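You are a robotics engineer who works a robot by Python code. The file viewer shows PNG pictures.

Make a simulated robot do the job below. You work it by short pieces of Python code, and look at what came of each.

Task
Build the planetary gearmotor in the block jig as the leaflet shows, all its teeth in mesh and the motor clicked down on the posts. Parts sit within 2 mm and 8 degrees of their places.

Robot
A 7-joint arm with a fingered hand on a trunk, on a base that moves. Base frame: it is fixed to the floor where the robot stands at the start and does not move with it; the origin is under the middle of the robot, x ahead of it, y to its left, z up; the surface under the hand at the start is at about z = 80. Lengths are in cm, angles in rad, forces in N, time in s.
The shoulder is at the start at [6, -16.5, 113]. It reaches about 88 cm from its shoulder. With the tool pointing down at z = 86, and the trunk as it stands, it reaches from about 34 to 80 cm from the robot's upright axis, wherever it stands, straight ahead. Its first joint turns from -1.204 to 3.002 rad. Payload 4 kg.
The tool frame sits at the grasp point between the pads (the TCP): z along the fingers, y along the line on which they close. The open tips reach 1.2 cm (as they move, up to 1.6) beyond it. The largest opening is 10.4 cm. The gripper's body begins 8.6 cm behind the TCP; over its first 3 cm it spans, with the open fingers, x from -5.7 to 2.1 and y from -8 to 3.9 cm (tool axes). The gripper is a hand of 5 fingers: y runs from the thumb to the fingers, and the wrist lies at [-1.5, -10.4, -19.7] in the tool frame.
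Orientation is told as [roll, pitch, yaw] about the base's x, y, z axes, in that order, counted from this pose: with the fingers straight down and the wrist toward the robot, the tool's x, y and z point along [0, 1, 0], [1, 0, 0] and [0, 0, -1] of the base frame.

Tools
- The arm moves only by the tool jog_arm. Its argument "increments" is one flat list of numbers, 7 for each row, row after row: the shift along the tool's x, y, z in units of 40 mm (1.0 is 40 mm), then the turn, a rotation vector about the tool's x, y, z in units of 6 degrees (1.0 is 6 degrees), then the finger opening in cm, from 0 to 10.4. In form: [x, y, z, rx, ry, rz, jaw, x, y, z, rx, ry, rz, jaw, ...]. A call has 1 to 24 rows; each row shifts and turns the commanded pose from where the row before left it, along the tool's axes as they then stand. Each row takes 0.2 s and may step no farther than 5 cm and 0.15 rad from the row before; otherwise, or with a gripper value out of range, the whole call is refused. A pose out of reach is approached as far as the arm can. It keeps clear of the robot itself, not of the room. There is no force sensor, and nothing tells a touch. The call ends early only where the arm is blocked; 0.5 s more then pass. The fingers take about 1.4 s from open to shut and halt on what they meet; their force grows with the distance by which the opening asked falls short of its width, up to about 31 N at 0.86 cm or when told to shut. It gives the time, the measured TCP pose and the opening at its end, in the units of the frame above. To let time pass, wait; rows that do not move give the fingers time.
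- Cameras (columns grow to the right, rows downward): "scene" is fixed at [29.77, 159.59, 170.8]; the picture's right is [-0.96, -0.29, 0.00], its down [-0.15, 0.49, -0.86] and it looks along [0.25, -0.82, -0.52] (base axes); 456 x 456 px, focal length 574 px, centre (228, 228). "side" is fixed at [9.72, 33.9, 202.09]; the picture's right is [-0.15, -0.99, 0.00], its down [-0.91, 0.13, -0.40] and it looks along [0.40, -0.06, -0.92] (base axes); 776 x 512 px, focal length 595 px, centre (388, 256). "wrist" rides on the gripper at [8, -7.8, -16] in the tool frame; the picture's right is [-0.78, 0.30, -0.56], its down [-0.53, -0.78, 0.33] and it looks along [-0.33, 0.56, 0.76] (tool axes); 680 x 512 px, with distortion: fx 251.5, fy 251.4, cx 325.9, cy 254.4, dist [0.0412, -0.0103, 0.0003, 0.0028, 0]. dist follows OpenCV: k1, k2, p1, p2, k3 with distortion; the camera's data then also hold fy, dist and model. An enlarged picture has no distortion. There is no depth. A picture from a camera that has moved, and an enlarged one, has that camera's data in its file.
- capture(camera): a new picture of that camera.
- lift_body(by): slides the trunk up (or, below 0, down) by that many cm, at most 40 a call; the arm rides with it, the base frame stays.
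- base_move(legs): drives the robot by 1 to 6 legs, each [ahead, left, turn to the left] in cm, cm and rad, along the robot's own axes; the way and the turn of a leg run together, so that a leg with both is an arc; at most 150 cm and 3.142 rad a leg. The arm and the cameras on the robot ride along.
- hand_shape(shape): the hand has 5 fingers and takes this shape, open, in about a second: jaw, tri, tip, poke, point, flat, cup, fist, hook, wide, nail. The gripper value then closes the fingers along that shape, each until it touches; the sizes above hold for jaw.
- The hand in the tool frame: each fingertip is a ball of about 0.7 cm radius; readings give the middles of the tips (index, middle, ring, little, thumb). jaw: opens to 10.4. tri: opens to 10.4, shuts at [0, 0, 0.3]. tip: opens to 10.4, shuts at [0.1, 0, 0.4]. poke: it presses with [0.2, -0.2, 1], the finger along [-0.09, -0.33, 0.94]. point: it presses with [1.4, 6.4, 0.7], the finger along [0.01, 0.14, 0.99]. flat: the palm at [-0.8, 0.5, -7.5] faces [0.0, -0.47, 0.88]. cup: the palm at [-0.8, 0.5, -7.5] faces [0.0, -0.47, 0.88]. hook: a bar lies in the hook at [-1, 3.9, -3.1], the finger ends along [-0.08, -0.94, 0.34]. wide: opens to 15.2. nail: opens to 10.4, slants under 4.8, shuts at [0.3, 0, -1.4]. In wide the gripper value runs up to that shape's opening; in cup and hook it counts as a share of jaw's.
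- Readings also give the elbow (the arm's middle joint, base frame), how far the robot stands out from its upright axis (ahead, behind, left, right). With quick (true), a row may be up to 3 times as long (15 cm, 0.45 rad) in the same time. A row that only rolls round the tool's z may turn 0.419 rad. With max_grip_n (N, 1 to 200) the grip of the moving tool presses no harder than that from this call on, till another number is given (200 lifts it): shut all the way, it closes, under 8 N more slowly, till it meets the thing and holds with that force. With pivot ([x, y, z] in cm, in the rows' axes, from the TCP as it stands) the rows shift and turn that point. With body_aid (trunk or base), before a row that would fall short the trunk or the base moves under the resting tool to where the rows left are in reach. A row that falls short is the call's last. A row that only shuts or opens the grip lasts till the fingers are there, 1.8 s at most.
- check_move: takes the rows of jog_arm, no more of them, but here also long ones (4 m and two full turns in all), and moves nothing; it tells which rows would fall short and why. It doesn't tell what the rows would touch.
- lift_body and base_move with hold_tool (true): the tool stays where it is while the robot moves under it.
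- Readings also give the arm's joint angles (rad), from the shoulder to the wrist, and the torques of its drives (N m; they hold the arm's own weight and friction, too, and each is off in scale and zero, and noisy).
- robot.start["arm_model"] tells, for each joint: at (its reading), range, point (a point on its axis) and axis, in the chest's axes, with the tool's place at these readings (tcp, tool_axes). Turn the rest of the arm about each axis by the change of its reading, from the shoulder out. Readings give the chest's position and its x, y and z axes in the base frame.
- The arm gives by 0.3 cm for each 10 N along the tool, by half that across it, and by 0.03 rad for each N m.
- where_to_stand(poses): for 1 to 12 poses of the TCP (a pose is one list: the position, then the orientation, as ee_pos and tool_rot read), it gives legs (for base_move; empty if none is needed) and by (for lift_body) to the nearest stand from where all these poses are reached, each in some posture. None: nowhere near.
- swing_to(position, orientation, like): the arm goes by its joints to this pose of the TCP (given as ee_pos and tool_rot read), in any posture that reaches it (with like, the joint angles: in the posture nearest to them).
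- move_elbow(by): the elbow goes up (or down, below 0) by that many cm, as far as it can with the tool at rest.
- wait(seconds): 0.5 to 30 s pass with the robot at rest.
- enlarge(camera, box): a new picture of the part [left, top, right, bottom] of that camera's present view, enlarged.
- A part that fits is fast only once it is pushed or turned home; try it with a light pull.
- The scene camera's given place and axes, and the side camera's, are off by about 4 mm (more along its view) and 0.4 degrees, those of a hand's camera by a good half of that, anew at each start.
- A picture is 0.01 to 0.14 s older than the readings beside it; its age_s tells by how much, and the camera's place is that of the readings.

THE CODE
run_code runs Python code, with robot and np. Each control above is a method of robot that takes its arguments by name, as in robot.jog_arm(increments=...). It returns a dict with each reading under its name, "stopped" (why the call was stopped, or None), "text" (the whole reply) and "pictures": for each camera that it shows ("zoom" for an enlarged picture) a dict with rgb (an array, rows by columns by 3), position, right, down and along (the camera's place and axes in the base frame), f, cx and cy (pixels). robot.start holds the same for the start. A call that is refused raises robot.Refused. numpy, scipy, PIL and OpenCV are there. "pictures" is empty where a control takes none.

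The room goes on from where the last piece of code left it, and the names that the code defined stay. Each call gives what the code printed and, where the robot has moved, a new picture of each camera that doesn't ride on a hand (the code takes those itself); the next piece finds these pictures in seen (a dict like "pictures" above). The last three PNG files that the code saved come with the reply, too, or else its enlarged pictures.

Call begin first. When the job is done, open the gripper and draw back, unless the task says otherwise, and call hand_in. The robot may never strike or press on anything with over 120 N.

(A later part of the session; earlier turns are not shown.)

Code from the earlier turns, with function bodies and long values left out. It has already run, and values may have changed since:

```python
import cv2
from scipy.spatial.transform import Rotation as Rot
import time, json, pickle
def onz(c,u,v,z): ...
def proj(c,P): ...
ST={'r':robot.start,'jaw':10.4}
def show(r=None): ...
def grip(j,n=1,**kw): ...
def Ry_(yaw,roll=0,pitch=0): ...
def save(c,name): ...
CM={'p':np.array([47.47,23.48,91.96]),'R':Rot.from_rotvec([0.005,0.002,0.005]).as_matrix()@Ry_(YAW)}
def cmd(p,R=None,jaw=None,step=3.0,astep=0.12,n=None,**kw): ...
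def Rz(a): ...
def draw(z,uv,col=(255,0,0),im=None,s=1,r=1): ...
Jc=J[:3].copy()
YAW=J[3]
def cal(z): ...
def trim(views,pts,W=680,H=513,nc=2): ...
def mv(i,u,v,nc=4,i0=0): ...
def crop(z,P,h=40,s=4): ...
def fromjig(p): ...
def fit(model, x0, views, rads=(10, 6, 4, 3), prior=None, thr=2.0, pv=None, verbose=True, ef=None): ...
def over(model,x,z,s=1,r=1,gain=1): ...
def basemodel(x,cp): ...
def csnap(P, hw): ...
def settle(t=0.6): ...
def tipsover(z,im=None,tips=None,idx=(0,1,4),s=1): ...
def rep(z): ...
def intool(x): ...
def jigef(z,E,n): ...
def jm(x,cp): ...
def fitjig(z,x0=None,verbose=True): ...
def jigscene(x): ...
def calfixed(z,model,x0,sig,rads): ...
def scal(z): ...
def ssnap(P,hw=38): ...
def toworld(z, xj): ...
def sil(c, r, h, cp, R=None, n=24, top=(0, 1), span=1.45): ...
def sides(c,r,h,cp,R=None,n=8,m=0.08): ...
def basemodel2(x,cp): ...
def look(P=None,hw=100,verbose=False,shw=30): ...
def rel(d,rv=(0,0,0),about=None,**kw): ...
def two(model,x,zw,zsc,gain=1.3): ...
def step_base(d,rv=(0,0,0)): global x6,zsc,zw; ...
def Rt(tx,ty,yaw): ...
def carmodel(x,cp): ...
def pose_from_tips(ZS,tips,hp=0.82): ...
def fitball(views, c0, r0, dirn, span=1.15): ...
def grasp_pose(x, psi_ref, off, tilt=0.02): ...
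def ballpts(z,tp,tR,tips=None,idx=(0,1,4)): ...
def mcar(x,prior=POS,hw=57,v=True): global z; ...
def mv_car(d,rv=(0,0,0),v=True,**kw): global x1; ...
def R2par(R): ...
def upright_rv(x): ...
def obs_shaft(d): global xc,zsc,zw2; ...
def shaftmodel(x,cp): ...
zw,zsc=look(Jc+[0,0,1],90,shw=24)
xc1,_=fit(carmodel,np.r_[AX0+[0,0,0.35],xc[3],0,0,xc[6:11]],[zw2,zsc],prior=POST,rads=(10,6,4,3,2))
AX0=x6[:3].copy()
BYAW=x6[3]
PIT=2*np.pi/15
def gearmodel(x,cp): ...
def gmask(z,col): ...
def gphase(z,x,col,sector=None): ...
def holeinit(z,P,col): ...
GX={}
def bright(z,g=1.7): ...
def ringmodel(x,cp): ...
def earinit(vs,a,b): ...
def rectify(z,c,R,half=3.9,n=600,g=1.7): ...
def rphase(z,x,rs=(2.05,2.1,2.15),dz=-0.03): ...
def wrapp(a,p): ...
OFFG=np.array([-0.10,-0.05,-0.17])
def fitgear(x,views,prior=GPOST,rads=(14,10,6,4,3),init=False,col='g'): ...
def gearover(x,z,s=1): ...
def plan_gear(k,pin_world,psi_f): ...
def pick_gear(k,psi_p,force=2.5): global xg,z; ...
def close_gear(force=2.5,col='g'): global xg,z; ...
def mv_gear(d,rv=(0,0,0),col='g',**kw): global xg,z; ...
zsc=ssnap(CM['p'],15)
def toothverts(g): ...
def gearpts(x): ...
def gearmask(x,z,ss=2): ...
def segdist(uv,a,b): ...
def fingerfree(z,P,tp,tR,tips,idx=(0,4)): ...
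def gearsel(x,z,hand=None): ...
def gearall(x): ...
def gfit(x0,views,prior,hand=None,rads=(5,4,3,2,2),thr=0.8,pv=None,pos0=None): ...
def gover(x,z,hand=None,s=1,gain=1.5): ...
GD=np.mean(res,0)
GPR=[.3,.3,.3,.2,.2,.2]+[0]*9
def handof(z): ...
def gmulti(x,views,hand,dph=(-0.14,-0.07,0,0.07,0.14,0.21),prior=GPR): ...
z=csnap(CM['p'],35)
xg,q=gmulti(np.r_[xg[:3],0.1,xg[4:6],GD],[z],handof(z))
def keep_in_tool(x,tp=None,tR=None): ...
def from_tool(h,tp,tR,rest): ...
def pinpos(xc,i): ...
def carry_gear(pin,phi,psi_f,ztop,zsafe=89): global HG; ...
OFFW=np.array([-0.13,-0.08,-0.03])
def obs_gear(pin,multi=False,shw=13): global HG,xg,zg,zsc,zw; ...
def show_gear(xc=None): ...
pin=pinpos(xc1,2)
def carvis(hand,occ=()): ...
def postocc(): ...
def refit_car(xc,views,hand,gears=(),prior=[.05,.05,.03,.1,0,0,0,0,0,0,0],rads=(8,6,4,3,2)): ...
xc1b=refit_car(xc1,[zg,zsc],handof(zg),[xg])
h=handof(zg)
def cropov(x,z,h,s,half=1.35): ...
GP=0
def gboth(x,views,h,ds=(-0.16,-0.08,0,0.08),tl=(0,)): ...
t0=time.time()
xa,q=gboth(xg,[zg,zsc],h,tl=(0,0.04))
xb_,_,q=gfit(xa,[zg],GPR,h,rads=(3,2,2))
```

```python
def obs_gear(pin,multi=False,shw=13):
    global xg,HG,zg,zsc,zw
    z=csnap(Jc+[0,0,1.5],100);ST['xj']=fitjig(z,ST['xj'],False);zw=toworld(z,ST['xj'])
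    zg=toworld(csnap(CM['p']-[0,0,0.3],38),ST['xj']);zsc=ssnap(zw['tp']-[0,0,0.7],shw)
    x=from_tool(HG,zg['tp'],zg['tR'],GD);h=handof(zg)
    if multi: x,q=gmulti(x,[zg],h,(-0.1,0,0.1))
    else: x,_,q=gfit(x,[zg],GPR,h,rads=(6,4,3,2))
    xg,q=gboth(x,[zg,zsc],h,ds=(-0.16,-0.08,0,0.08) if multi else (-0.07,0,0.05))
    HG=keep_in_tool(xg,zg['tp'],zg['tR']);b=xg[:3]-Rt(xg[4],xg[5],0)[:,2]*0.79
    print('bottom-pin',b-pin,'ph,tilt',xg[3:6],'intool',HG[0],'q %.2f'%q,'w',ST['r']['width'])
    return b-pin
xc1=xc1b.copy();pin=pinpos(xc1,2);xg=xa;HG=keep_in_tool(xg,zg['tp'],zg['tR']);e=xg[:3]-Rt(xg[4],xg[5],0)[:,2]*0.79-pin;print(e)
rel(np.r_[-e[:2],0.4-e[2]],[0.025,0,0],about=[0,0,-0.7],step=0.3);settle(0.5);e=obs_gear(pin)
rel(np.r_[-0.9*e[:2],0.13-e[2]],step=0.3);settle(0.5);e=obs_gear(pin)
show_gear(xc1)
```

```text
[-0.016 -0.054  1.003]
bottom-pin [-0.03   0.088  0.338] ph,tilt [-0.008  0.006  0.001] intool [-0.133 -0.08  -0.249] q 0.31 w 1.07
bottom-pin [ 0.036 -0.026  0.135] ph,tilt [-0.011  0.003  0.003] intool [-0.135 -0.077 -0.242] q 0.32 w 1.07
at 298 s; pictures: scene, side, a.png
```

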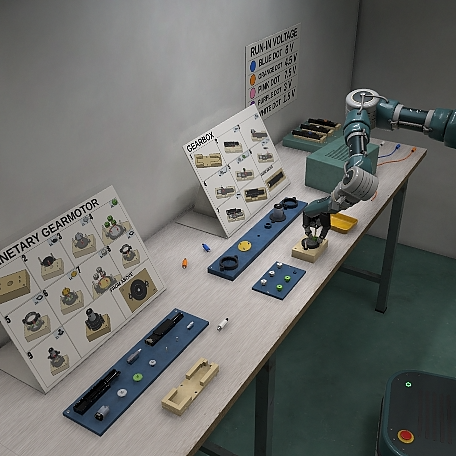

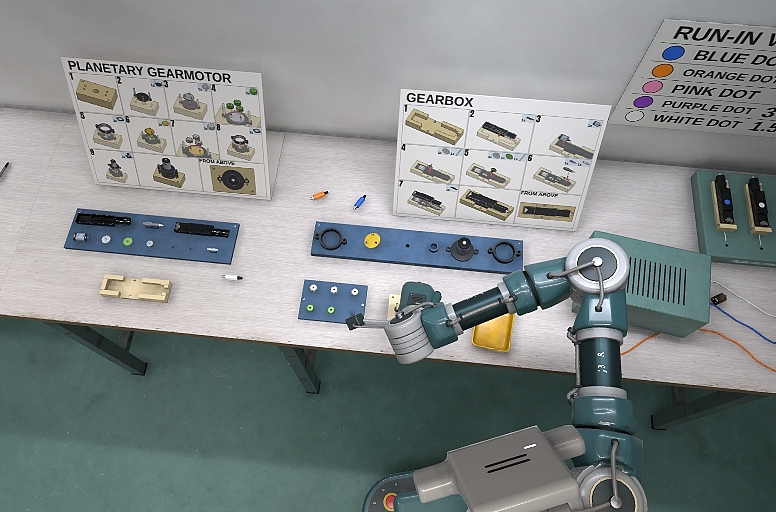

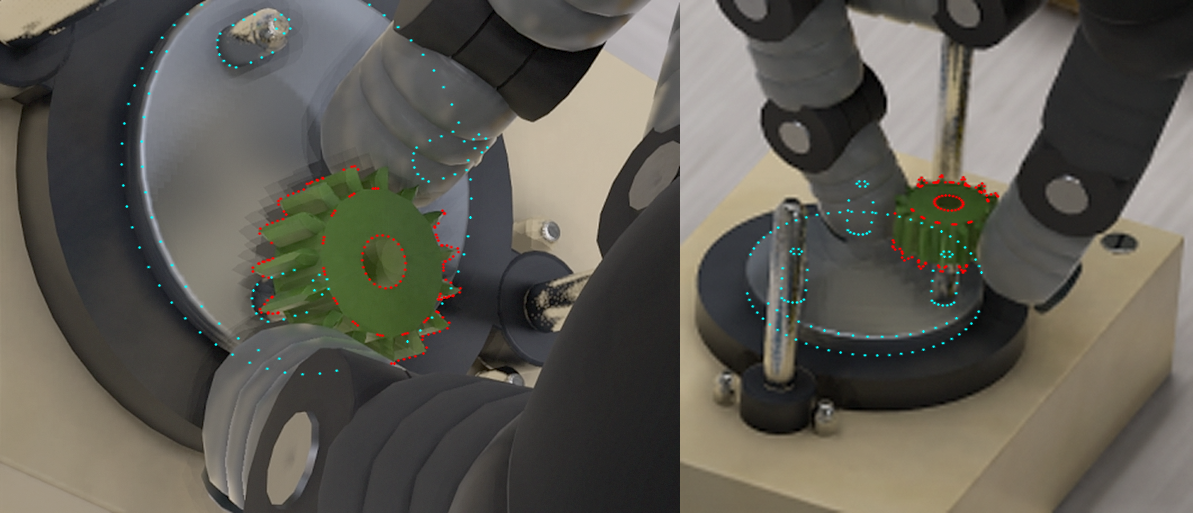

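```python
def insert_gear(pin,e,depths=(-0.12,-0.3,-0.43)):
    for dz in depths:
        rel(np.r_[-0.7*e[:2],dz-e[2]],step=0.15);settle(0.5);e=obs_gear(pin)
        if e[2]-dz>0.12 or np.hypot(*xg[4:6])>0.12: print('halt');return e,False
    return e,True
e,ok=insert_gear(pin,e);show_gear(xc1);show()
```

```text
bottom-pin [ 0.142 -0.044 -0.018] ph,tilt [-0.013 -0.001  0.001] intool [-0.143 -0.071 -0.232] q 0.34 w 1.07
bottom-pin [-0.03   0.049 -0.256] ph,tilt [-0.008 -0.033  0.007] intool [-0.126 -0.08  -0.267] q 0.28 w 1.07
bottom-pin [-0.027 -0.015 -0.362] ph,tilt [-0.007  0.038 -0.015] intool [-0.16  -0.083 -0.223] q 0.27 w 1.06
t 303.2 pos [47.16, 23.08, 84.81] rot [-0.04, -0.016, -0.323] w 1.06 
 tips [[0.09, 1.29, 0.41], [-0.75, -0.39, -5.29], [-2.56, -0.52, -5.99], [-3.61, -0.75, -6.6], [-0.03, -1.54, 0.36]] 
 q [1.583, 0.323, -1.881, 2.051, 0.88, -1.669, 2.11] tq [14.18, 0.52, 5.76, -1.3, -0.4, -0.42, -0.07] elb [39.77, -4.78, 113.44]
at 303 s; pictures: scene, side, a.png
```

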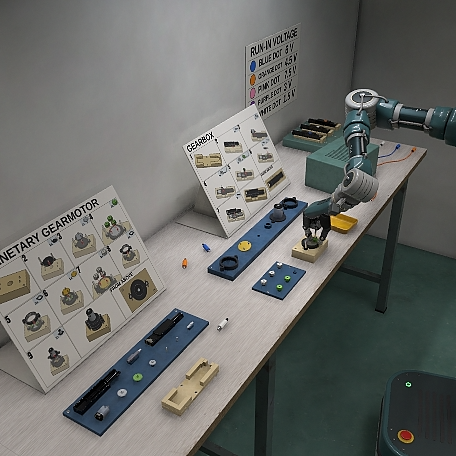

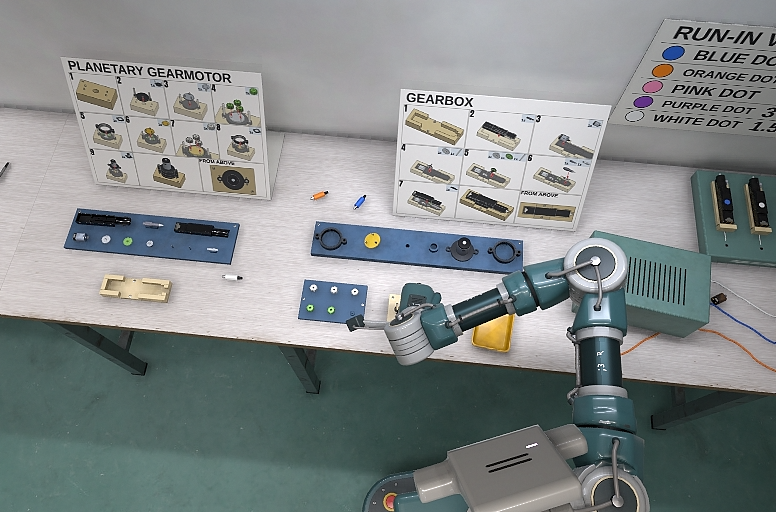

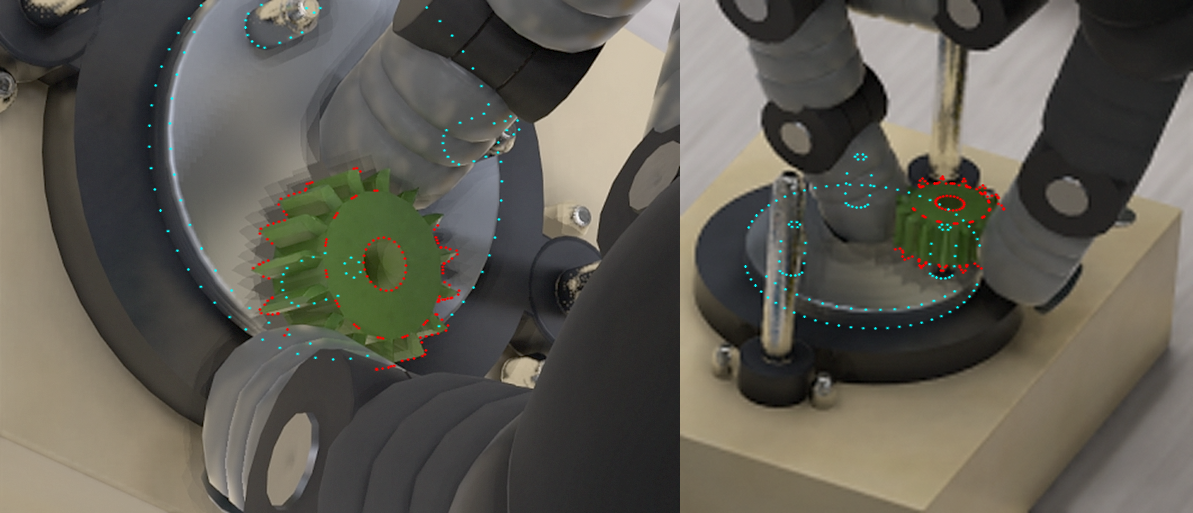

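```python
PLACED=[]
def survey(xc,gears,p=None,yaw=YAW,col='g'):
    global zw,zg,zsc
    cmd(Jc+[0.5,-3,6.8] if p is None else p,Ry_(yaw),jaw=7);settle()
    z=csnap(Jc+[0,0,1.0],95);ST['xj']=fitjig(z,ST['xj'],False);zw=toworld(z,ST['xj'])
    zg=toworld(csnap(xc[:3]+[0,0,0.5],48),ST['xj']);zsc=ssnap(xc[:3]+[0,0,0.3],15)
    out=[]
    for g in gears:
        x,q=gmulti(g,[zg],None,(-0.14,-0.07,0,0.07,0.14,0.21),prior=[.3,.3,.05,.2,.03,.03]+[0]*9)
        x,_,q=gfit(x,[zg,zsc],[.3,.3,.3,.2,.05,.05]+[0]*9,None,rads=(4,3,2,2));out.append(x)
        d=x[:3]-xc[:3];th=np.arctan2(d[1],d[0])-BYAW
        print('gear r %.3f th %.1f height %.3f tilt'%(np.hypot(*d[:2]),np.degrees(th),d[2]),x[4:6],'mesh err deg %.1f'%np.degrees(wrapp(x[3]-BYAW+1.8*th,PIT)),'q %.2f'%q)
    xc=refit_car(xc,[zg,zsc],None,out)
    a=bright(zg,1.3).astype(np.uint8);s=513/456;b=cv2.resize(bright(zsc,1.2).astype(np.uint8),(513,513),interpolation=cv2.INTER_CUBIC)
    for x in out:
        a=draw(zg,proj(zg,gearall(x)[0][gearsel(x,zg)[0]]),im=a,r=0.6);b=draw(zsc,proj(zsc,gearall(x)[0][gearsel(x,zsc)[0]]),im=b,s=s,r=0.6)
    a=draw(zg,proj(zg,carmodel(xc,zg['position'])[0]),(0,255,255),a,r=0.6)
    save(np.hstack([a,b]),'a.png');return xc,out
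def release_gear():
    rel([0,0,0.05]);grip(1.75);grip(2.3);settle(0.5);rel([0,0,1.5],step=0.5);rel([0,0,3],step=1.5)
release_gear()
xc1,PLACED=survey(xc1,[np.r_[pin[:2],xc1[2]+0.79,xg[3],0,0,GD]])
```

```text
gear r 1.360 th 181.5 height 0.755 tilt [0.003 0.002] mesh err deg 3.0 q 0.46
fit [48.418 22.518 83.691 -1.33   0.     0.     1.826  0.328  1.346  0.191  0.824] sd [0.002 0.002 0.005 0.002 0.    0.    0.    0.    0.    0.    0.   ] rms 0.68 n [48, 17]
at 310 s; pictures: scene, side, a.png
```

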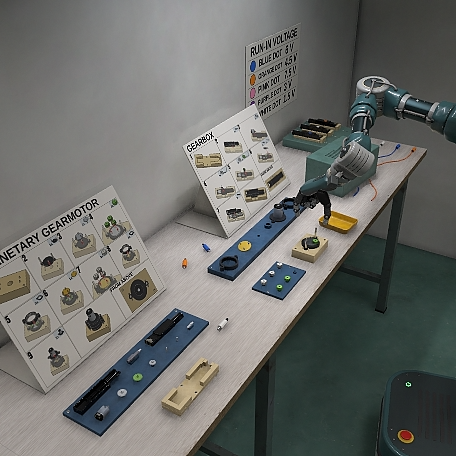

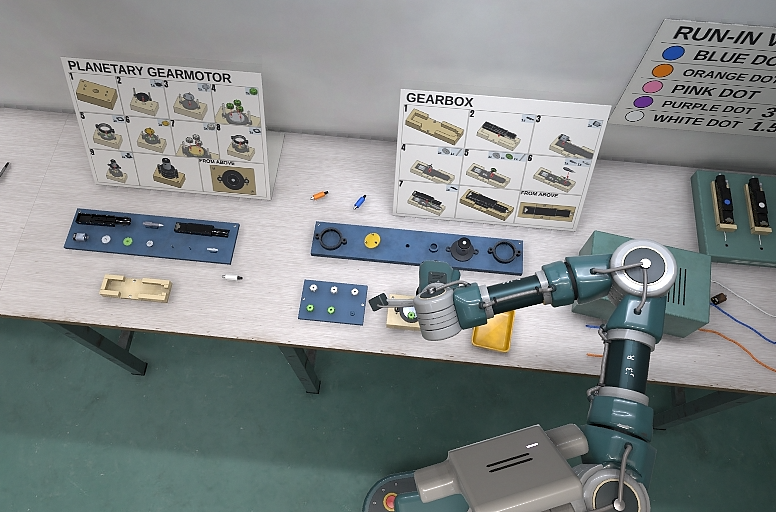

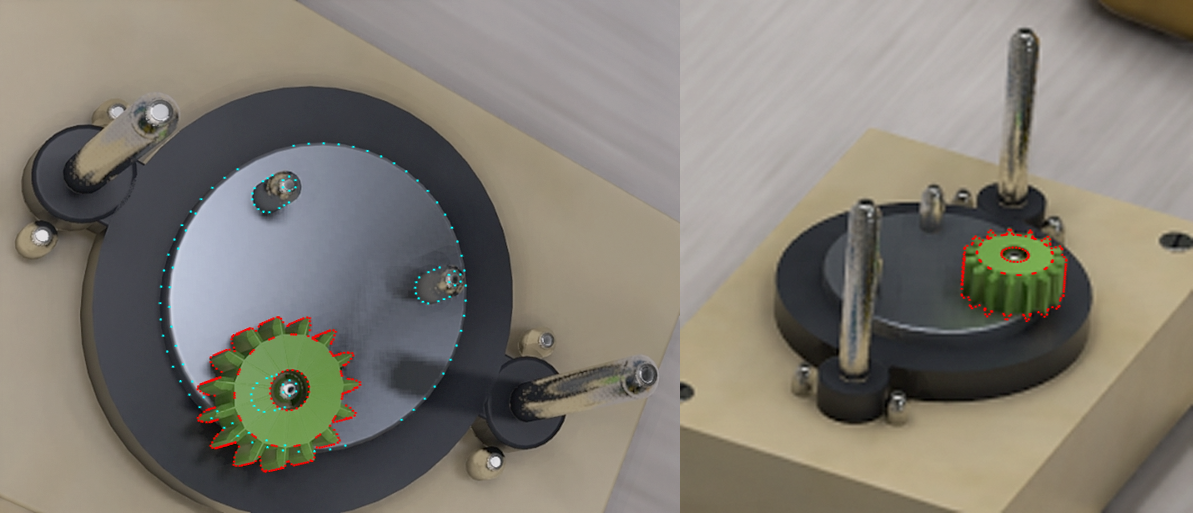

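```python
GX['g1'][3]=0.058
def simplefit(x,z):
    global GP
    GP=1
    try: x8,_=fit(gearmodel,x[:8],[z],prior=[1,1,.15,0,0,0,0,0],rads=(14,10,6,4,3),thr=1.0,verbose=False)
    finally: GP=0
    return np.r_[x8[:6],GD]
def pick_gear(k,psi_p):
    global xg,z
    x=np.r_[GX[k][:4],0,0,GD];x[2]=82.22;R=Ry_(psi_p)@Rot.from_rotvec([-0.02,0,0]).as_matrix()
    cmd(np.r_[x[:2],max(CM['p'][2],89.5)],R,jaw=3.0);cmd(x[:3]+[0,0,1.4]+OFFW,step=2);settle()
    z=csnap(x[:3],35);u,v=holeinit(z,x[:3]+OFFW,k[0]);x[:3]=onz(z,u,v,x[2]+OFFW[2]);x=simplefit(x,z)
    x,_,q=gfit(x,[z],[.3,.3,.3,.05,0,0]+[0]*9,handof(z),rads=(4,3,2));print('far',intool(x),x[:4]-GX[k][:4],q)
    cmd(x[:3]-R@OFFG,step=0.6);settle()
    for i in range(4):
        z=csnap(x[:3],35);x=simplefit(x,z);x,_,q=gfit(x,[z],[.3,.3,.3,.05,0,0]+[0]*9,handof(z),rads=(4,3,2));e=intool(x)-OFFG;print('near',intool(x),q)
        if np.abs(e).max()<0.06 or i==3: break
        rel(0.7*R@e);settle()
    xg=x;return np.abs(e).max()<0.1
def mg():
    global xg,z,HG
    z=csnap(CM['p'],35);h=handof(z);x=from_tool(HG,CM['p'],CM['R'],GD)
    x,q=gmulti(x,[z],h,(-0.07,0,0.07));xg,q=gboth(x,[z],h,ds=(-0.1,0,0.06));HG=keep_in_tool(xg)
    print('w',ST['r']['width'],'intool',HG[0],'ph,tilt',xg[3:6],'q %.2f'%q)
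def lift_gear():
    global HG
    HG=keep_in_tool(xg);grip(2.2);grip(0,max_grip_n=2.5);settle(1.5);mg();a1=gover(xg,z,handof(z))
    rel([0,0,0.9],step=0.18);rel([0,0,1.2],step=0.4);settle(0.6);mg()
    save(np.hstack([a1,gover(xg,z,handof(z))]),'a.png')
pw=xc1[3];pp,pf,phi=plan_gear('g2',pw,pw+np.pi/2);print(pp,pf,phi)
if pick_gear('g2',pp): lift_gear()
```

```text
-0.23728446519305008 0.3088583051350211 1.670215121690598
far [0.084 0.104 1.403] [ 0.018 -0.03  -0.084  0.   ] 0.597457627118644
near [-0.202 -0.076 -0.178] 0.57847533632287
near [-0.096 -0.112 -0.142] 0.5964912280701754
near [-0.093 -0.069 -0.229] 0.6143497757847534
w 1.34 intool [-0.059 -0.099 -0.225] ph,tilt [-0.117  0.003  0.005] q 0.54
w 1.33 intool [-0.041 -0.04  -0.151] ph,tilt [-0.131  0.005  0.007] q 0.46
at 326 s; pictures: scene, side, a.png
```

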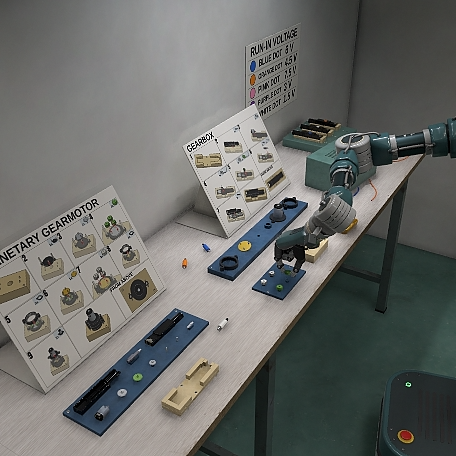

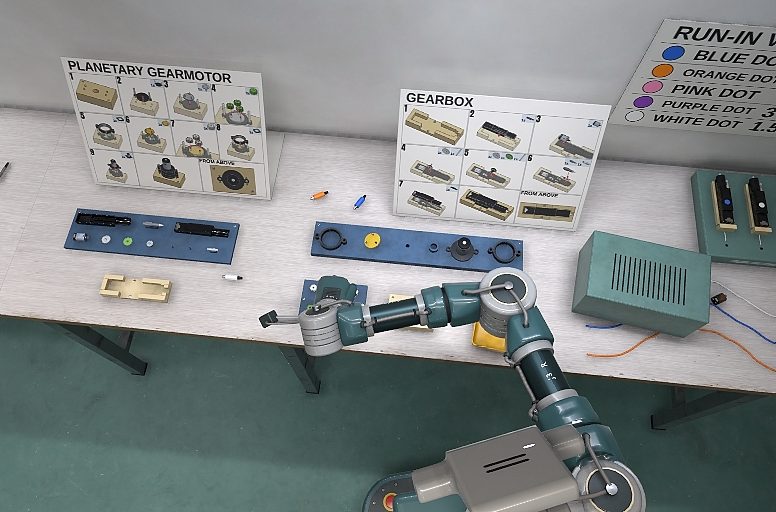

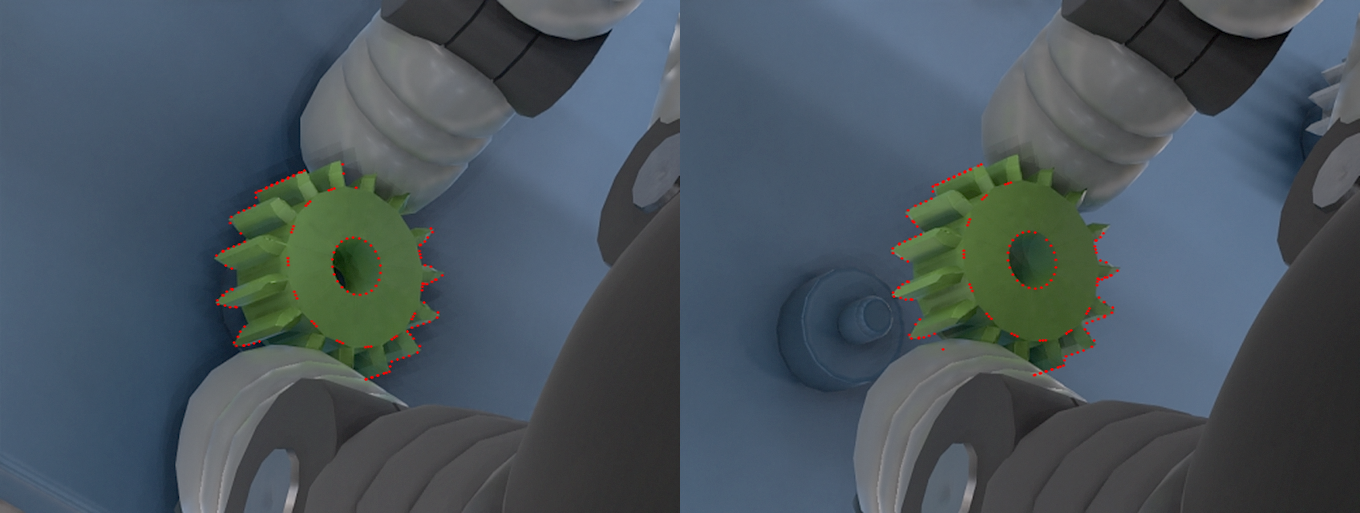

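```python
def approach_gear(xc,i,phi,pf,others):
    global pin,e
    pin=pinpos(xc,i)
    carry_gear(pin,phi,pf,pin[2]+0.8+0.9)
    e=obs_gear(pin,True)
    xcn=refit_car(xc,[zg,zsc],handof(zg),[xg]+list(others));print('pin shift',pinpos(xcn,i)-pin)
    if np.abs(pinpos(xcn,i)-pin).max()<0.08: 
        xc=0.5*(xc+xcn);e=e+pin-pinpos(xc,i);pin=pinpos(xc,i)
    rv=np.clip(0.7*upright_rv(xg),-0.05,0.05)
    rel(np.r_[-e[:2],0.4-e[2]],rv,about=[0,0,-0.7],step=0.3);settle(0.5);e=obs_gear(pin)
    rel(np.r_[-0.7*e[:2],0.13-e[2]],step=0.3);settle(0.5);e=obs_gear(pin)
    show_gear(xc);return xc
xc1=approach_gear(xc1,0,phi,pf,PLACED)
```

```text
tool [-0.003 -0.028  0.307]
bottom-pin [-0.143 -0.072  1.011] ph,tilt [0.412 0.003 0.005] intool [ 0.003 -0.069 -0.224] q 0.31 w 1.33
fit [48.396 22.529 83.701 -1.33   0.     0.     1.826  0.328  1.346  0.191  0.824] sd [0.003 0.003 0.005 0.002 0.    0.    0.    0.    0.    0.    0.   ] rms 0.81 n [38, 22]
pin shift [-0.022  0.011  0.01 ]
bottom-pin [ 0.087 -0.008  0.448] ph,tilt [ 0.42  -0.007 -0.016] intool [-0.017 -0.048 -0.188] q 0.42 w 1.33
bottom-pin [ 0.026 -0.081  0.127] ph,tilt [ 0.418 -0.006 -0.009] intool [-0.025 -0.04  -0.164] q 0.33 w 1.33
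at 335 s; pictures: scene, side, a.png
```

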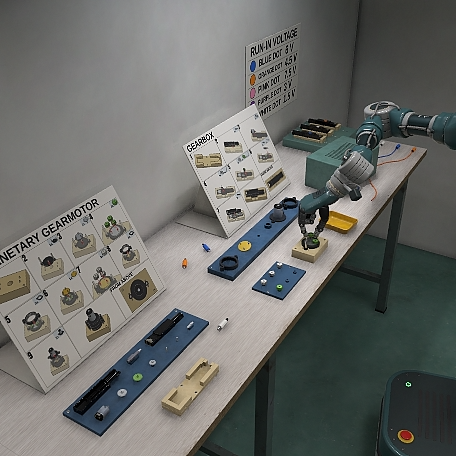

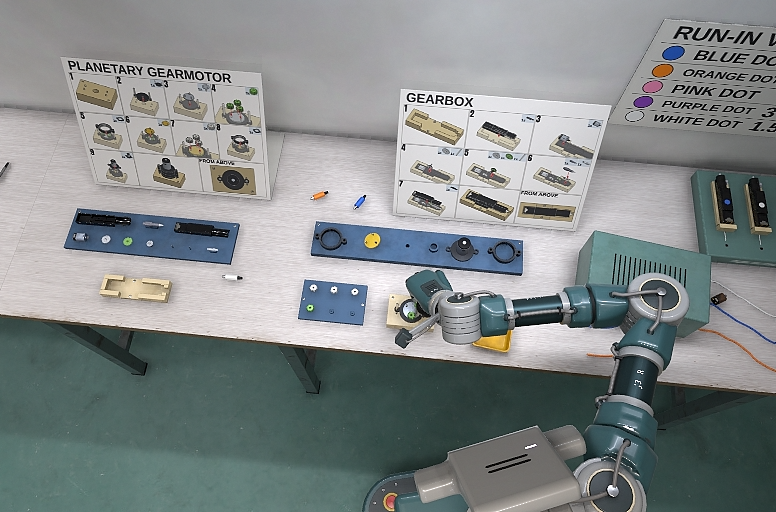

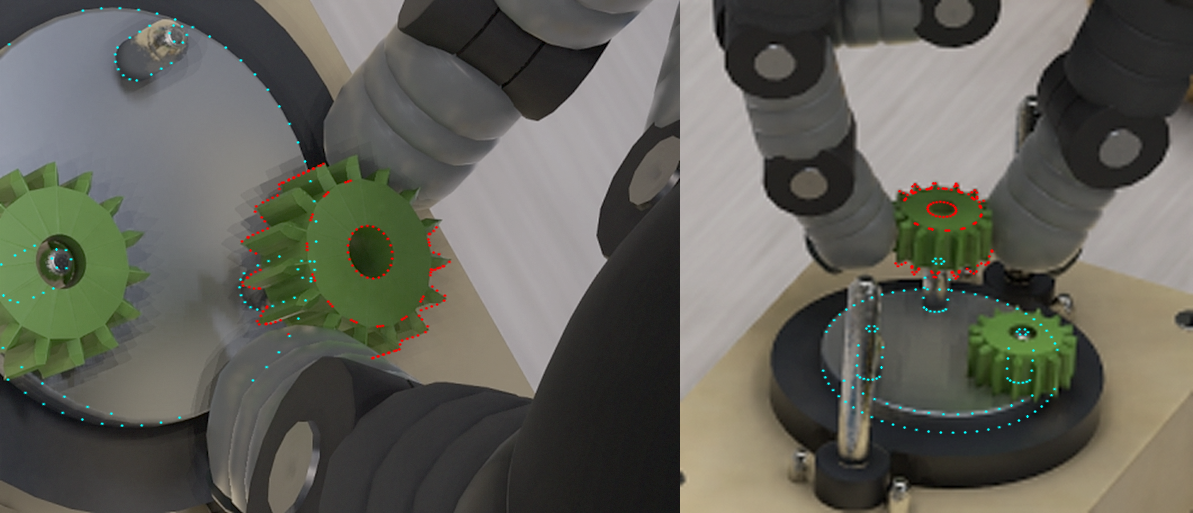

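```python
def center_gear(pin,e,tol=0.055,zt=0.1):
    for i in range(4):
        if np.hypot(*e[:2])<tol: break
        rel(np.r_[-0.7*e[:2],0.7*(zt-e[2])]);settle(0.5);e=obs_gear(pin)
    return e
e=center_gear(pin,e)
e,ok=insert_gear(pin,e,(-0.14,-0.3,-0.42));show_gear(xc1);show()
if ok and e[2]<-0.3:
    import shutil;shutil.copy('a.png','b.png')
    release_gear();xc1,PLACED=survey(xc1,PLACED+[np.r_[pin[:2],xc1[2]+0.79,xg[3],0,0,GD]])
```

```text
bottom-pin [0.048 0.035 0.117] ph,tilt [ 0.419 -0.007 -0.008] intool [-0.014 -0.051 -0.196] q 0.33 w 1.33
bottom-pin [-0.018  0.055  0.065] ph,tilt [ 0.417 -0.01  -0.009] intool [-0.042 -0.024 -0.131] q 0.34 w 1.33
bottom-pin [-0.046  0.065  0.118] ph,tilt [ 0.417 -0.012 -0.008] intool [-0.018 -0.046 -0.189] q 0.38 w 1.33
bottom-pin [-0.213  0.163  0.426] ph,tilt [0.475 0.046 0.02 ] intool [ 0.088 -0.216 -0.532] q 0.19 w 1.36
bottom-pin [ 0.058 -0.054 -0.2  ] ph,tilt [0.492 0.098 0.049] intool [ 0.008 -0.119 -0.386] q 0.20 w 1.38
bottom-pin [ 0.102 -0.096 -0.446] ph,tilt [0.454 0.121 0.053] intool [-0.058 -0.042 -0.278] q 0.21 w 1.39
halt
t 342.1 pos [48.9, 21.06, 84.59] rot [-0.011, -0.029, 0.312] w 1.39 
 tips [[0.02, 1.29, 0.4], [-0.81, -0.38, -5.23], [-2.45, -0.61, -6.01], [-3.62, -0.68, -6.59], [-0.01, -1.4, 0.28]] 
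 q [1.361, 0.661, -1.635, 2.149, 0.668, -1.292, 1.307] tq [13.54, 0.94, 6.55, 0.05, -0.62, 0.1, -0.05] elb [34.51, -14.86, 107.02]
at 342 s; pictures: scene, side, a.png
```

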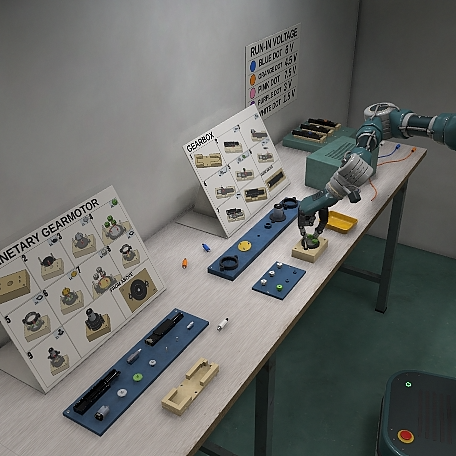

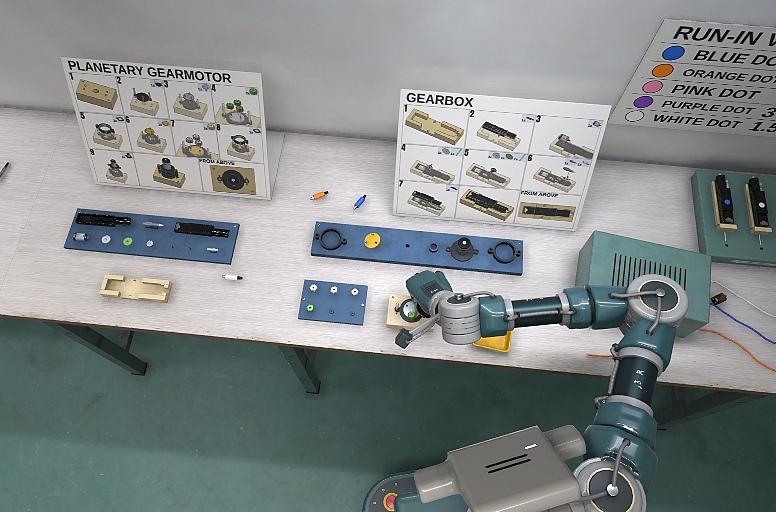

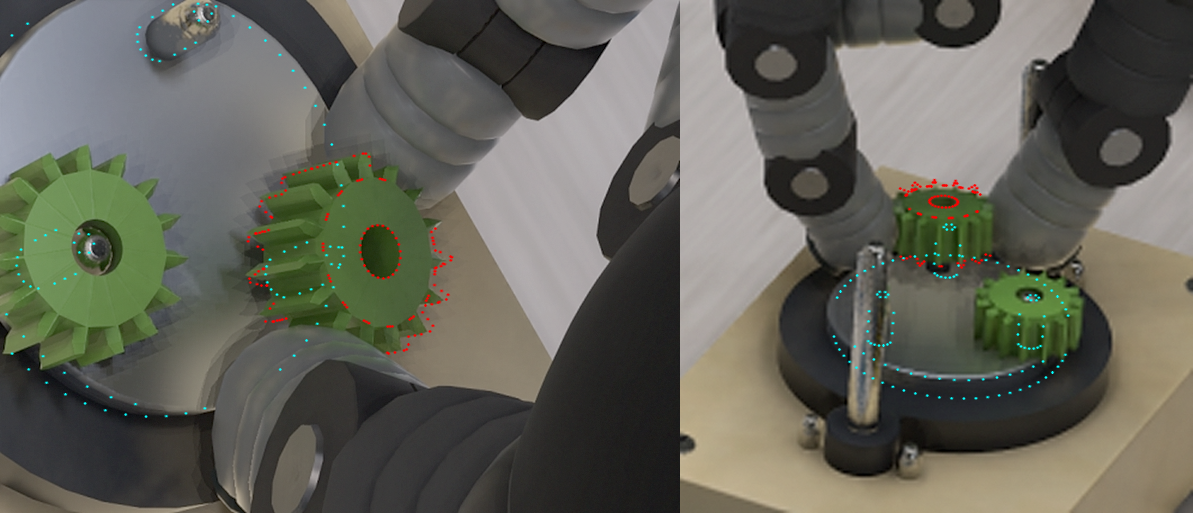

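```python
print(ST['xj'],zg['tp']-pin)
rel([-0.1,0.13,0.08]);settle(0.7)
HG=(np.array([-0.03,-0.05,-0.22]),HG[1]);e=obs_gear(pin,True);show_gear(xc1);show();print(ST['xj'],zg['tp']-pin)
h=handof(zg);save(np.hstack([cropov(xg,zg,h,2.5),cropov(xg,zsc,h,4)]),'b.png')
```

```text
[48.393 22.593 82.615 -0.262] [ 0.175 -0.122  0.06 ]
bottom-pin [ 0.038  0.004 -0.458] ph,tilt [ 0.433 -0.006  0.011] intool [-0.021 -0.041 -0.214] q 0.38 w 1.39
t 343.4 pos [48.77, 21.37, 84.68] rot [-0.011, -0.029, 0.312] w 1.39 
 tips [[0.02, 1.29, 0.4], [-0.81, -0.38, -5.23], [-2.45, -0.61, -6.01], [-3.62, -0.68, -6.59], [-0.05, -1.52, 0.3]] 
 q [1.361, 0.656, -1.634, 2.15, 0.67, -1.297, 1.311] tq [14.1, 0.13, 6.82, -0.13, -0.73, 0.24, -0.03] elb [34.59, -14.87, 106.89]
[48.382 22.559 82.636 -0.262] [0.085 0.042 0.119]
at 343 s; pictures: scene, side, a.png, b.png
```

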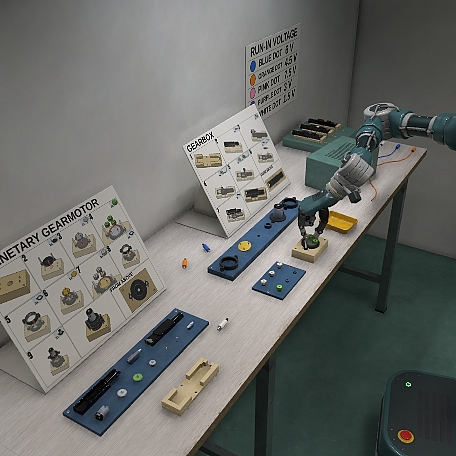

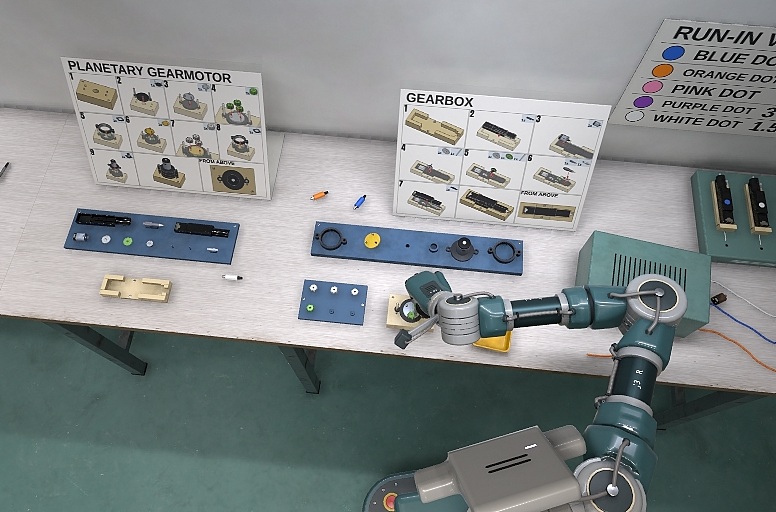

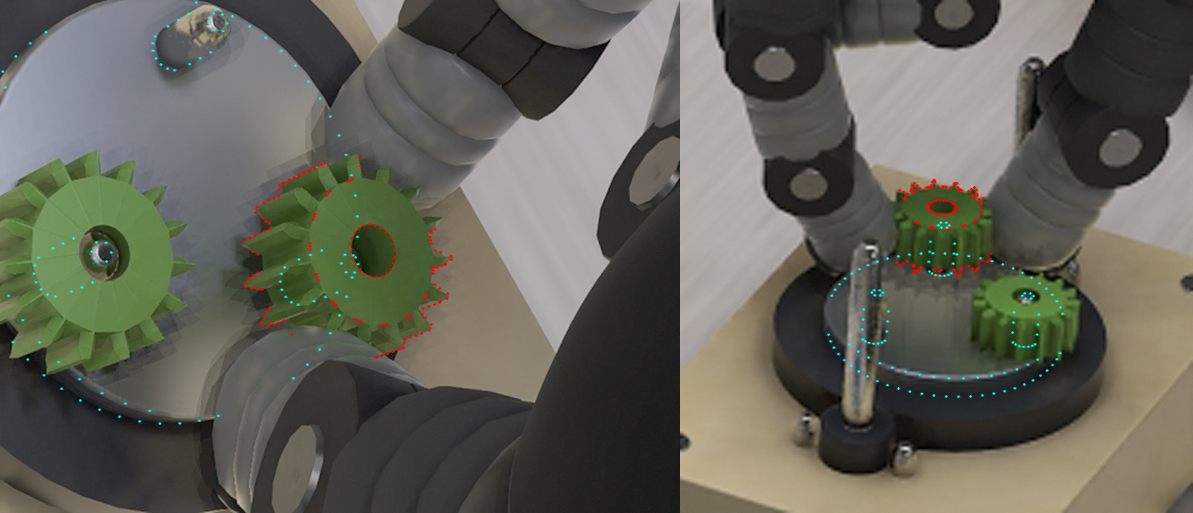

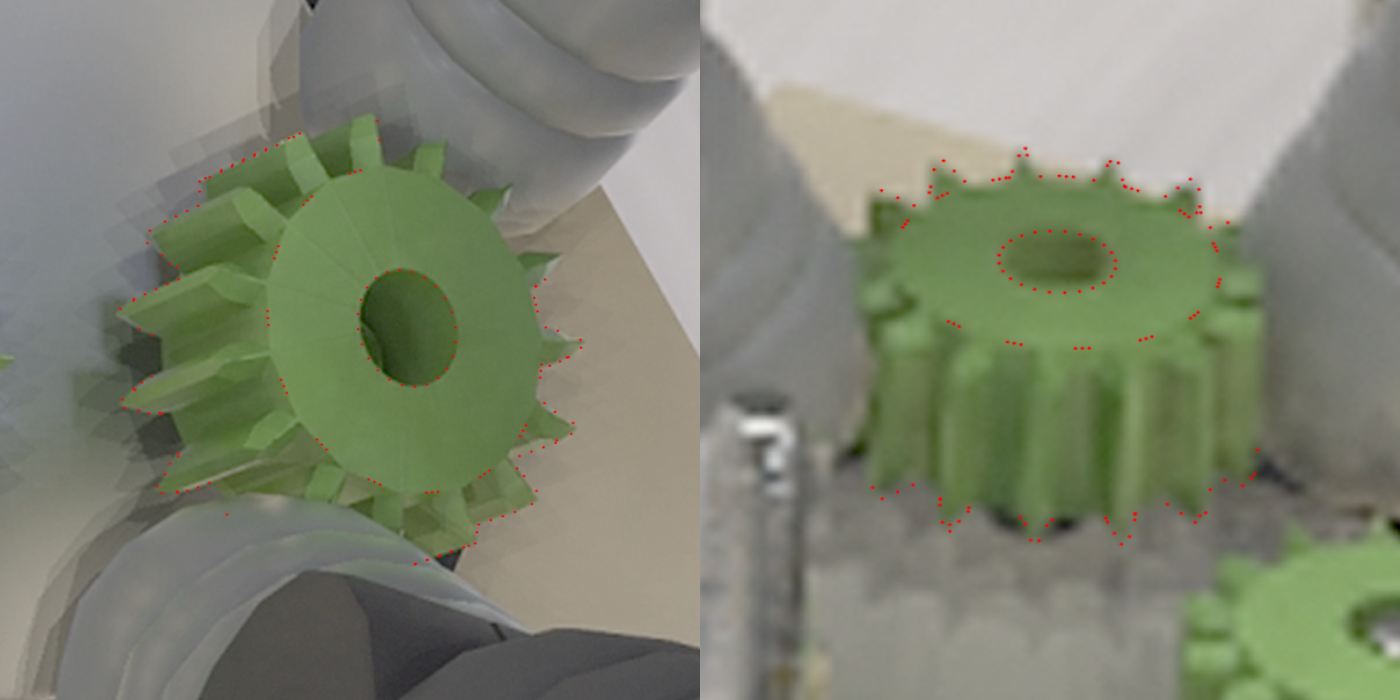

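```python
def gboth(x,views,h,ds=(-0.16,-0.08,0,0.08),tl=(0,),ref=None):
    best=None;d=x[:3]-views[0]['position'];d/=np.linalg.norm(d);ref=x[:3] if ref is None else ref
    for s_ in ds:
        for t in tl:
            x0=x.copy();x0[:3]+=s_*d+d*((ref-x[:3])@d);x0[4]+=t;r=gfit(x0,views,GPR,h,rads=(4,4,3,3,2,2))
            sc=r[2]-0.25*abs((r[0][:3]-ref)@d)
            if best is None or sc>best[0]: best=(sc,r)
    return best[1][0],best[1][2]
def obs_gear(pin,multi=False,shw=13):
    global xg,HG,zg,zsc,zw
    z=csnap(Jc+[0,0,1.5],100);ST['xj']=fitjig(z,ST['xj'],False);zw=toworld(z,ST['xj'])
    zg=toworld(csnap(CM['p']-[0,0,0.3],38),ST['xj']);zsc=ssnap(zw['tp']-[0,0,0.7],shw)
    x0=from_tool(HG,zg['tp'],zg['tR'],GD);h=handof(zg)
    x,_,q=gfit(x0,[zg],GPR,h,rads=(6,4,3,2))
    if multi or q<0.4:
        for t in [(0,0),(0.1,0),(-0.1,0),(0,0.1),(0,-0.1)]:
            xx=x0.copy();xx[4:6]+=t;xx,qq=gmulti(xx,[zg],h,(-0.07,0,0.07) if t==(0,0) else (0,))
            if qq>q: x,q=xx,qq
    xg,q=gboth(x,[zg,zsc],h,ds=(-0.16,-0.08,0,0.08) if multi else (-0.07,0,0.05),ref=x0[:3])
    HG=keep_in_tool(xg,zg['tp'],zg['tR']);b=xg[:3]-Rt(xg[4],xg[5],0)[:,2]*0.79;ST['q']=q
    print('bottom-pin',b-pin,'ph,tilt',xg[3:6],'intool',HG[0],'q %.2f'%q,'w',ST['r']['width'])
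    return b-pin
release_gear();xc1,PLACED=survey(xc1,PLACED+[np.r_[pin[:2],xc1[2]+0.79,xg[3],0,0,GD]])
```

```text
gear r 1.326 th 178.2 height 0.774 tilt [0.    0.002] mesh err deg -3.8 q 0.41
gear r 1.354 th -62.0 height 0.784 tilt [-0.004 -0.001] mesh err deg 0.5 q 0.52
fit [48.43  22.515 83.693 -1.352  0.     0.     1.826  0.328  1.346  0.191  0.824] sd [0.004 0.003 0.012 0.003 0.    0.    0.    0.    0.    0.    0.   ] rms 0.80 n [34, 7]
at 350 s; pictures: scene, side, a.png
```

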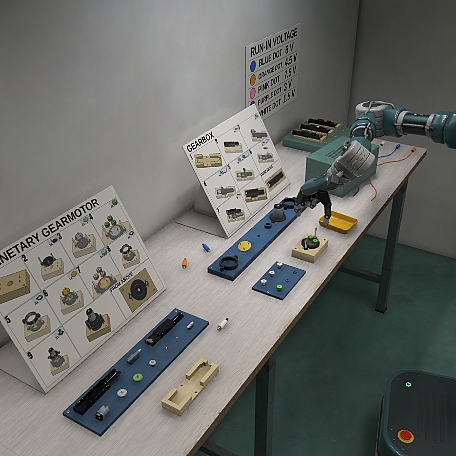

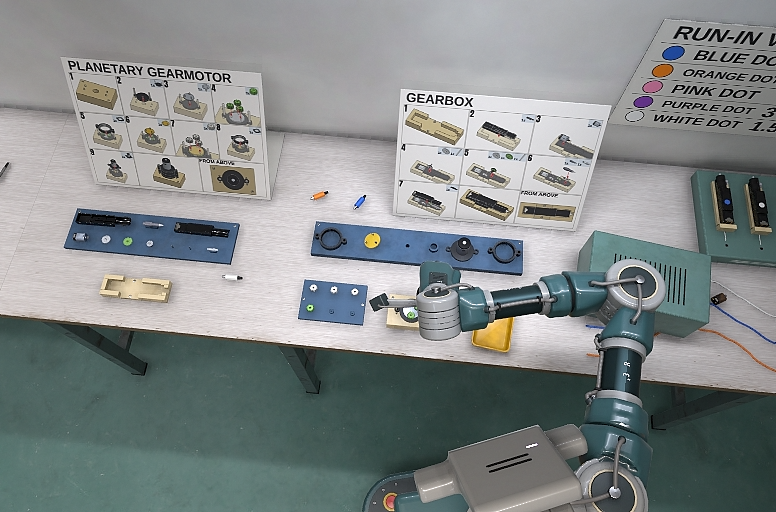

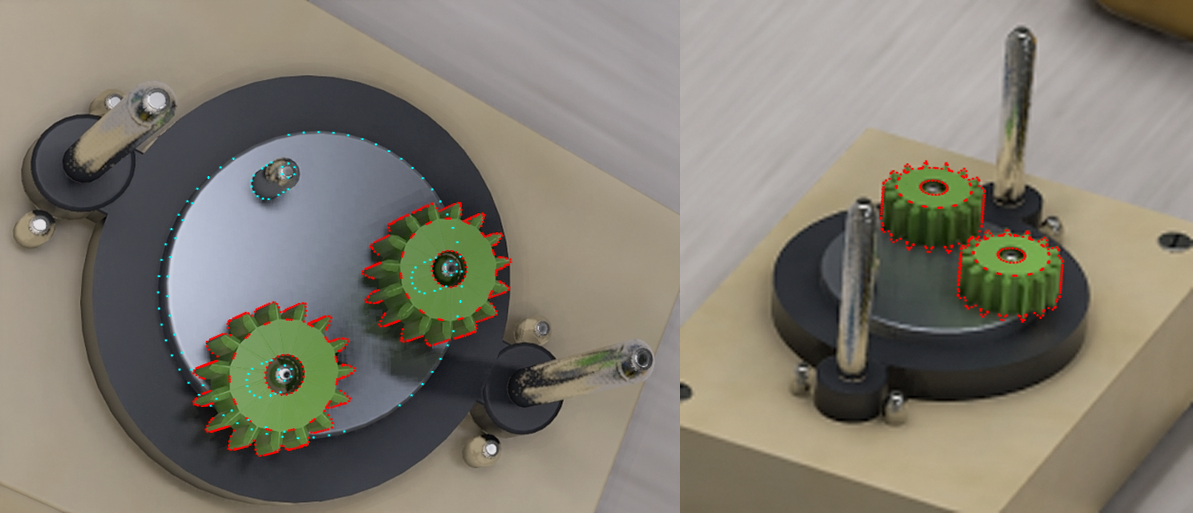

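```python
_gearsel=gearsel
def gearsel(x,z,hand=None):
    sel,pol=_gearsel(x,z,hand);P=gearall(x)[0];uv=proj(z,P);cp=z['position']
    for A,B,r in postocc():
        if np.linalg.norm((B-cp)[:2])<np.linalg.norm((x[:3]-cp)[:2]) and np.linalg.norm(x[:3]-AX0)<8:
            ua,ub=proj(z,[A,B]);k=z['f']/np.linalg.norm(B-cp);sel=sel&(segdist(uv,ua,ub)>0.3*k)
    return sel,pol
pw=xc1[3]+2*np.pi/3;pp,pf,phi=plan_gear('g1',pw,pw-np.pi/2);print(pp,pf,phi)
if pick_gear('g1',pp):
    lift_gear();shutil.copy('a.png','b.png') if 'shutil' in globals() else None
```

```text
-0.0467197551196597 -0.9080544948628532 -2.0599718011791106
far [0.093 0.067 1.299] [-0.032  0.009  0.097  0.005] 0.5844155844155844
near [-0.007 -0.138 -0.147] 0.5132743362831859
near [-0.075 -0.099 -0.186] 0.5777777777777777
w 1.08 intool [-0.034 -0.042 -0.161] ph,tilt [0.085 0.005 0.002] q 0.53
w 0.91 intool [-0.04  -0.006 -0.058] ph,tilt [ 0.091 -0.032 -0.011] q 0.50
at 364 s; pictures: scene, side, a.png
```

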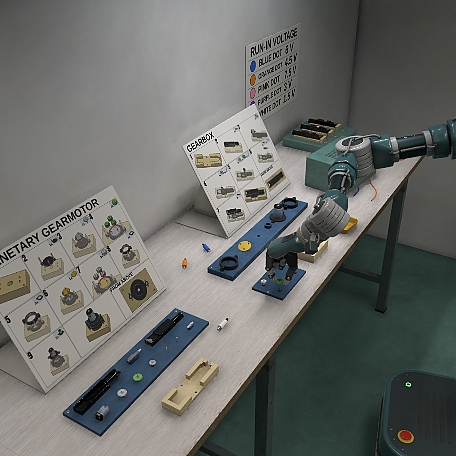

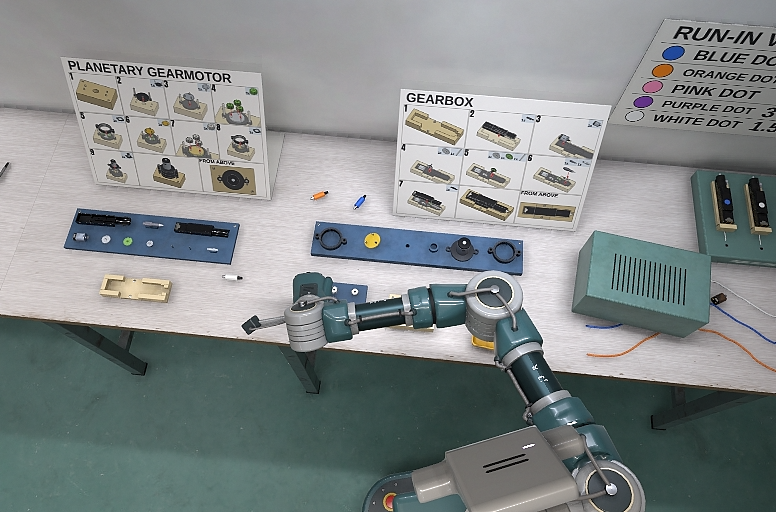

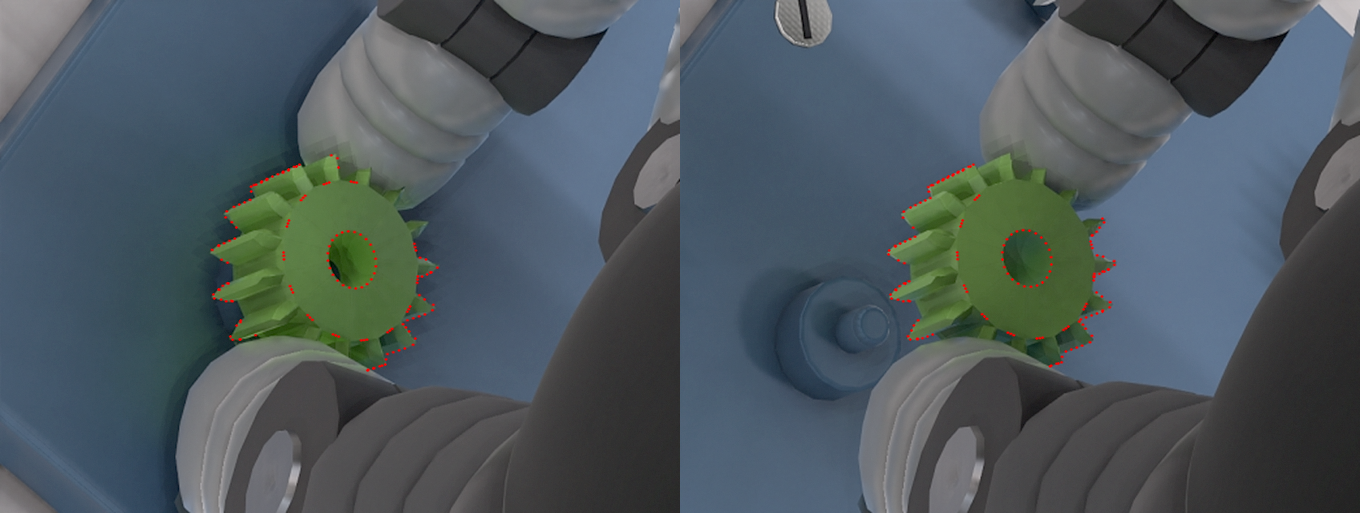

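```python
xc1=approach_gear(xc1,1,phi-0.05,-0.56,PLACED);show()
```

```text
tool [ 0.032 -0.007 -0.573]
bottom-pin [ 0.268 -0.143  0.717] ph,tilt [-0.454 -0.005  0.001] intool [ 0.007 -0.008 -0.088] q 0.40 w 0.89
fit [48.447 22.588 83.77  -1.349  0.     0.     1.826  0.328  1.346  0.191  0.824] sd [0.006 0.006 0.008 0.006 0.    0.    0.    0.    0.    0.    0.   ] rms 0.90 n [8, 12]
pin shift [0.013 0.077 0.077]
bottom-pin [ 0.002 -0.025  0.381] ph,tilt [-0.456  0.    -0.001] intool [ 0.011 -0.013 -0.097] q 0.36 w 0.89
bottom-pin [-0.021 -0.047  0.149] ph,tilt [-0.456  0.     0.001] intool [ 0.007 -0.008 -0.087] q 0.42 w 0.89
t 373.0 pos [49.17, 23.66, 85.78] rot [0.032, -0.013, -0.574] w 0.89 
 tips [[0.08, 1.38, 0.4], [-0.88, -0.47, -5.22], [-2.54, -0.53, -6.07], [-3.65, -0.68, -6.54], [-0.03, -1.39, 0.3]] 
 q [1.496, 0.291, -1.791, 1.939, 0.885, -1.773, 2.255] tq [15.47, -0.26, 6.58, -0.96, -0.57, -0.42, 0.0] elb [39.97, -3.68, 112.15]
at 373 s; pictures: scene, side, a.png
```

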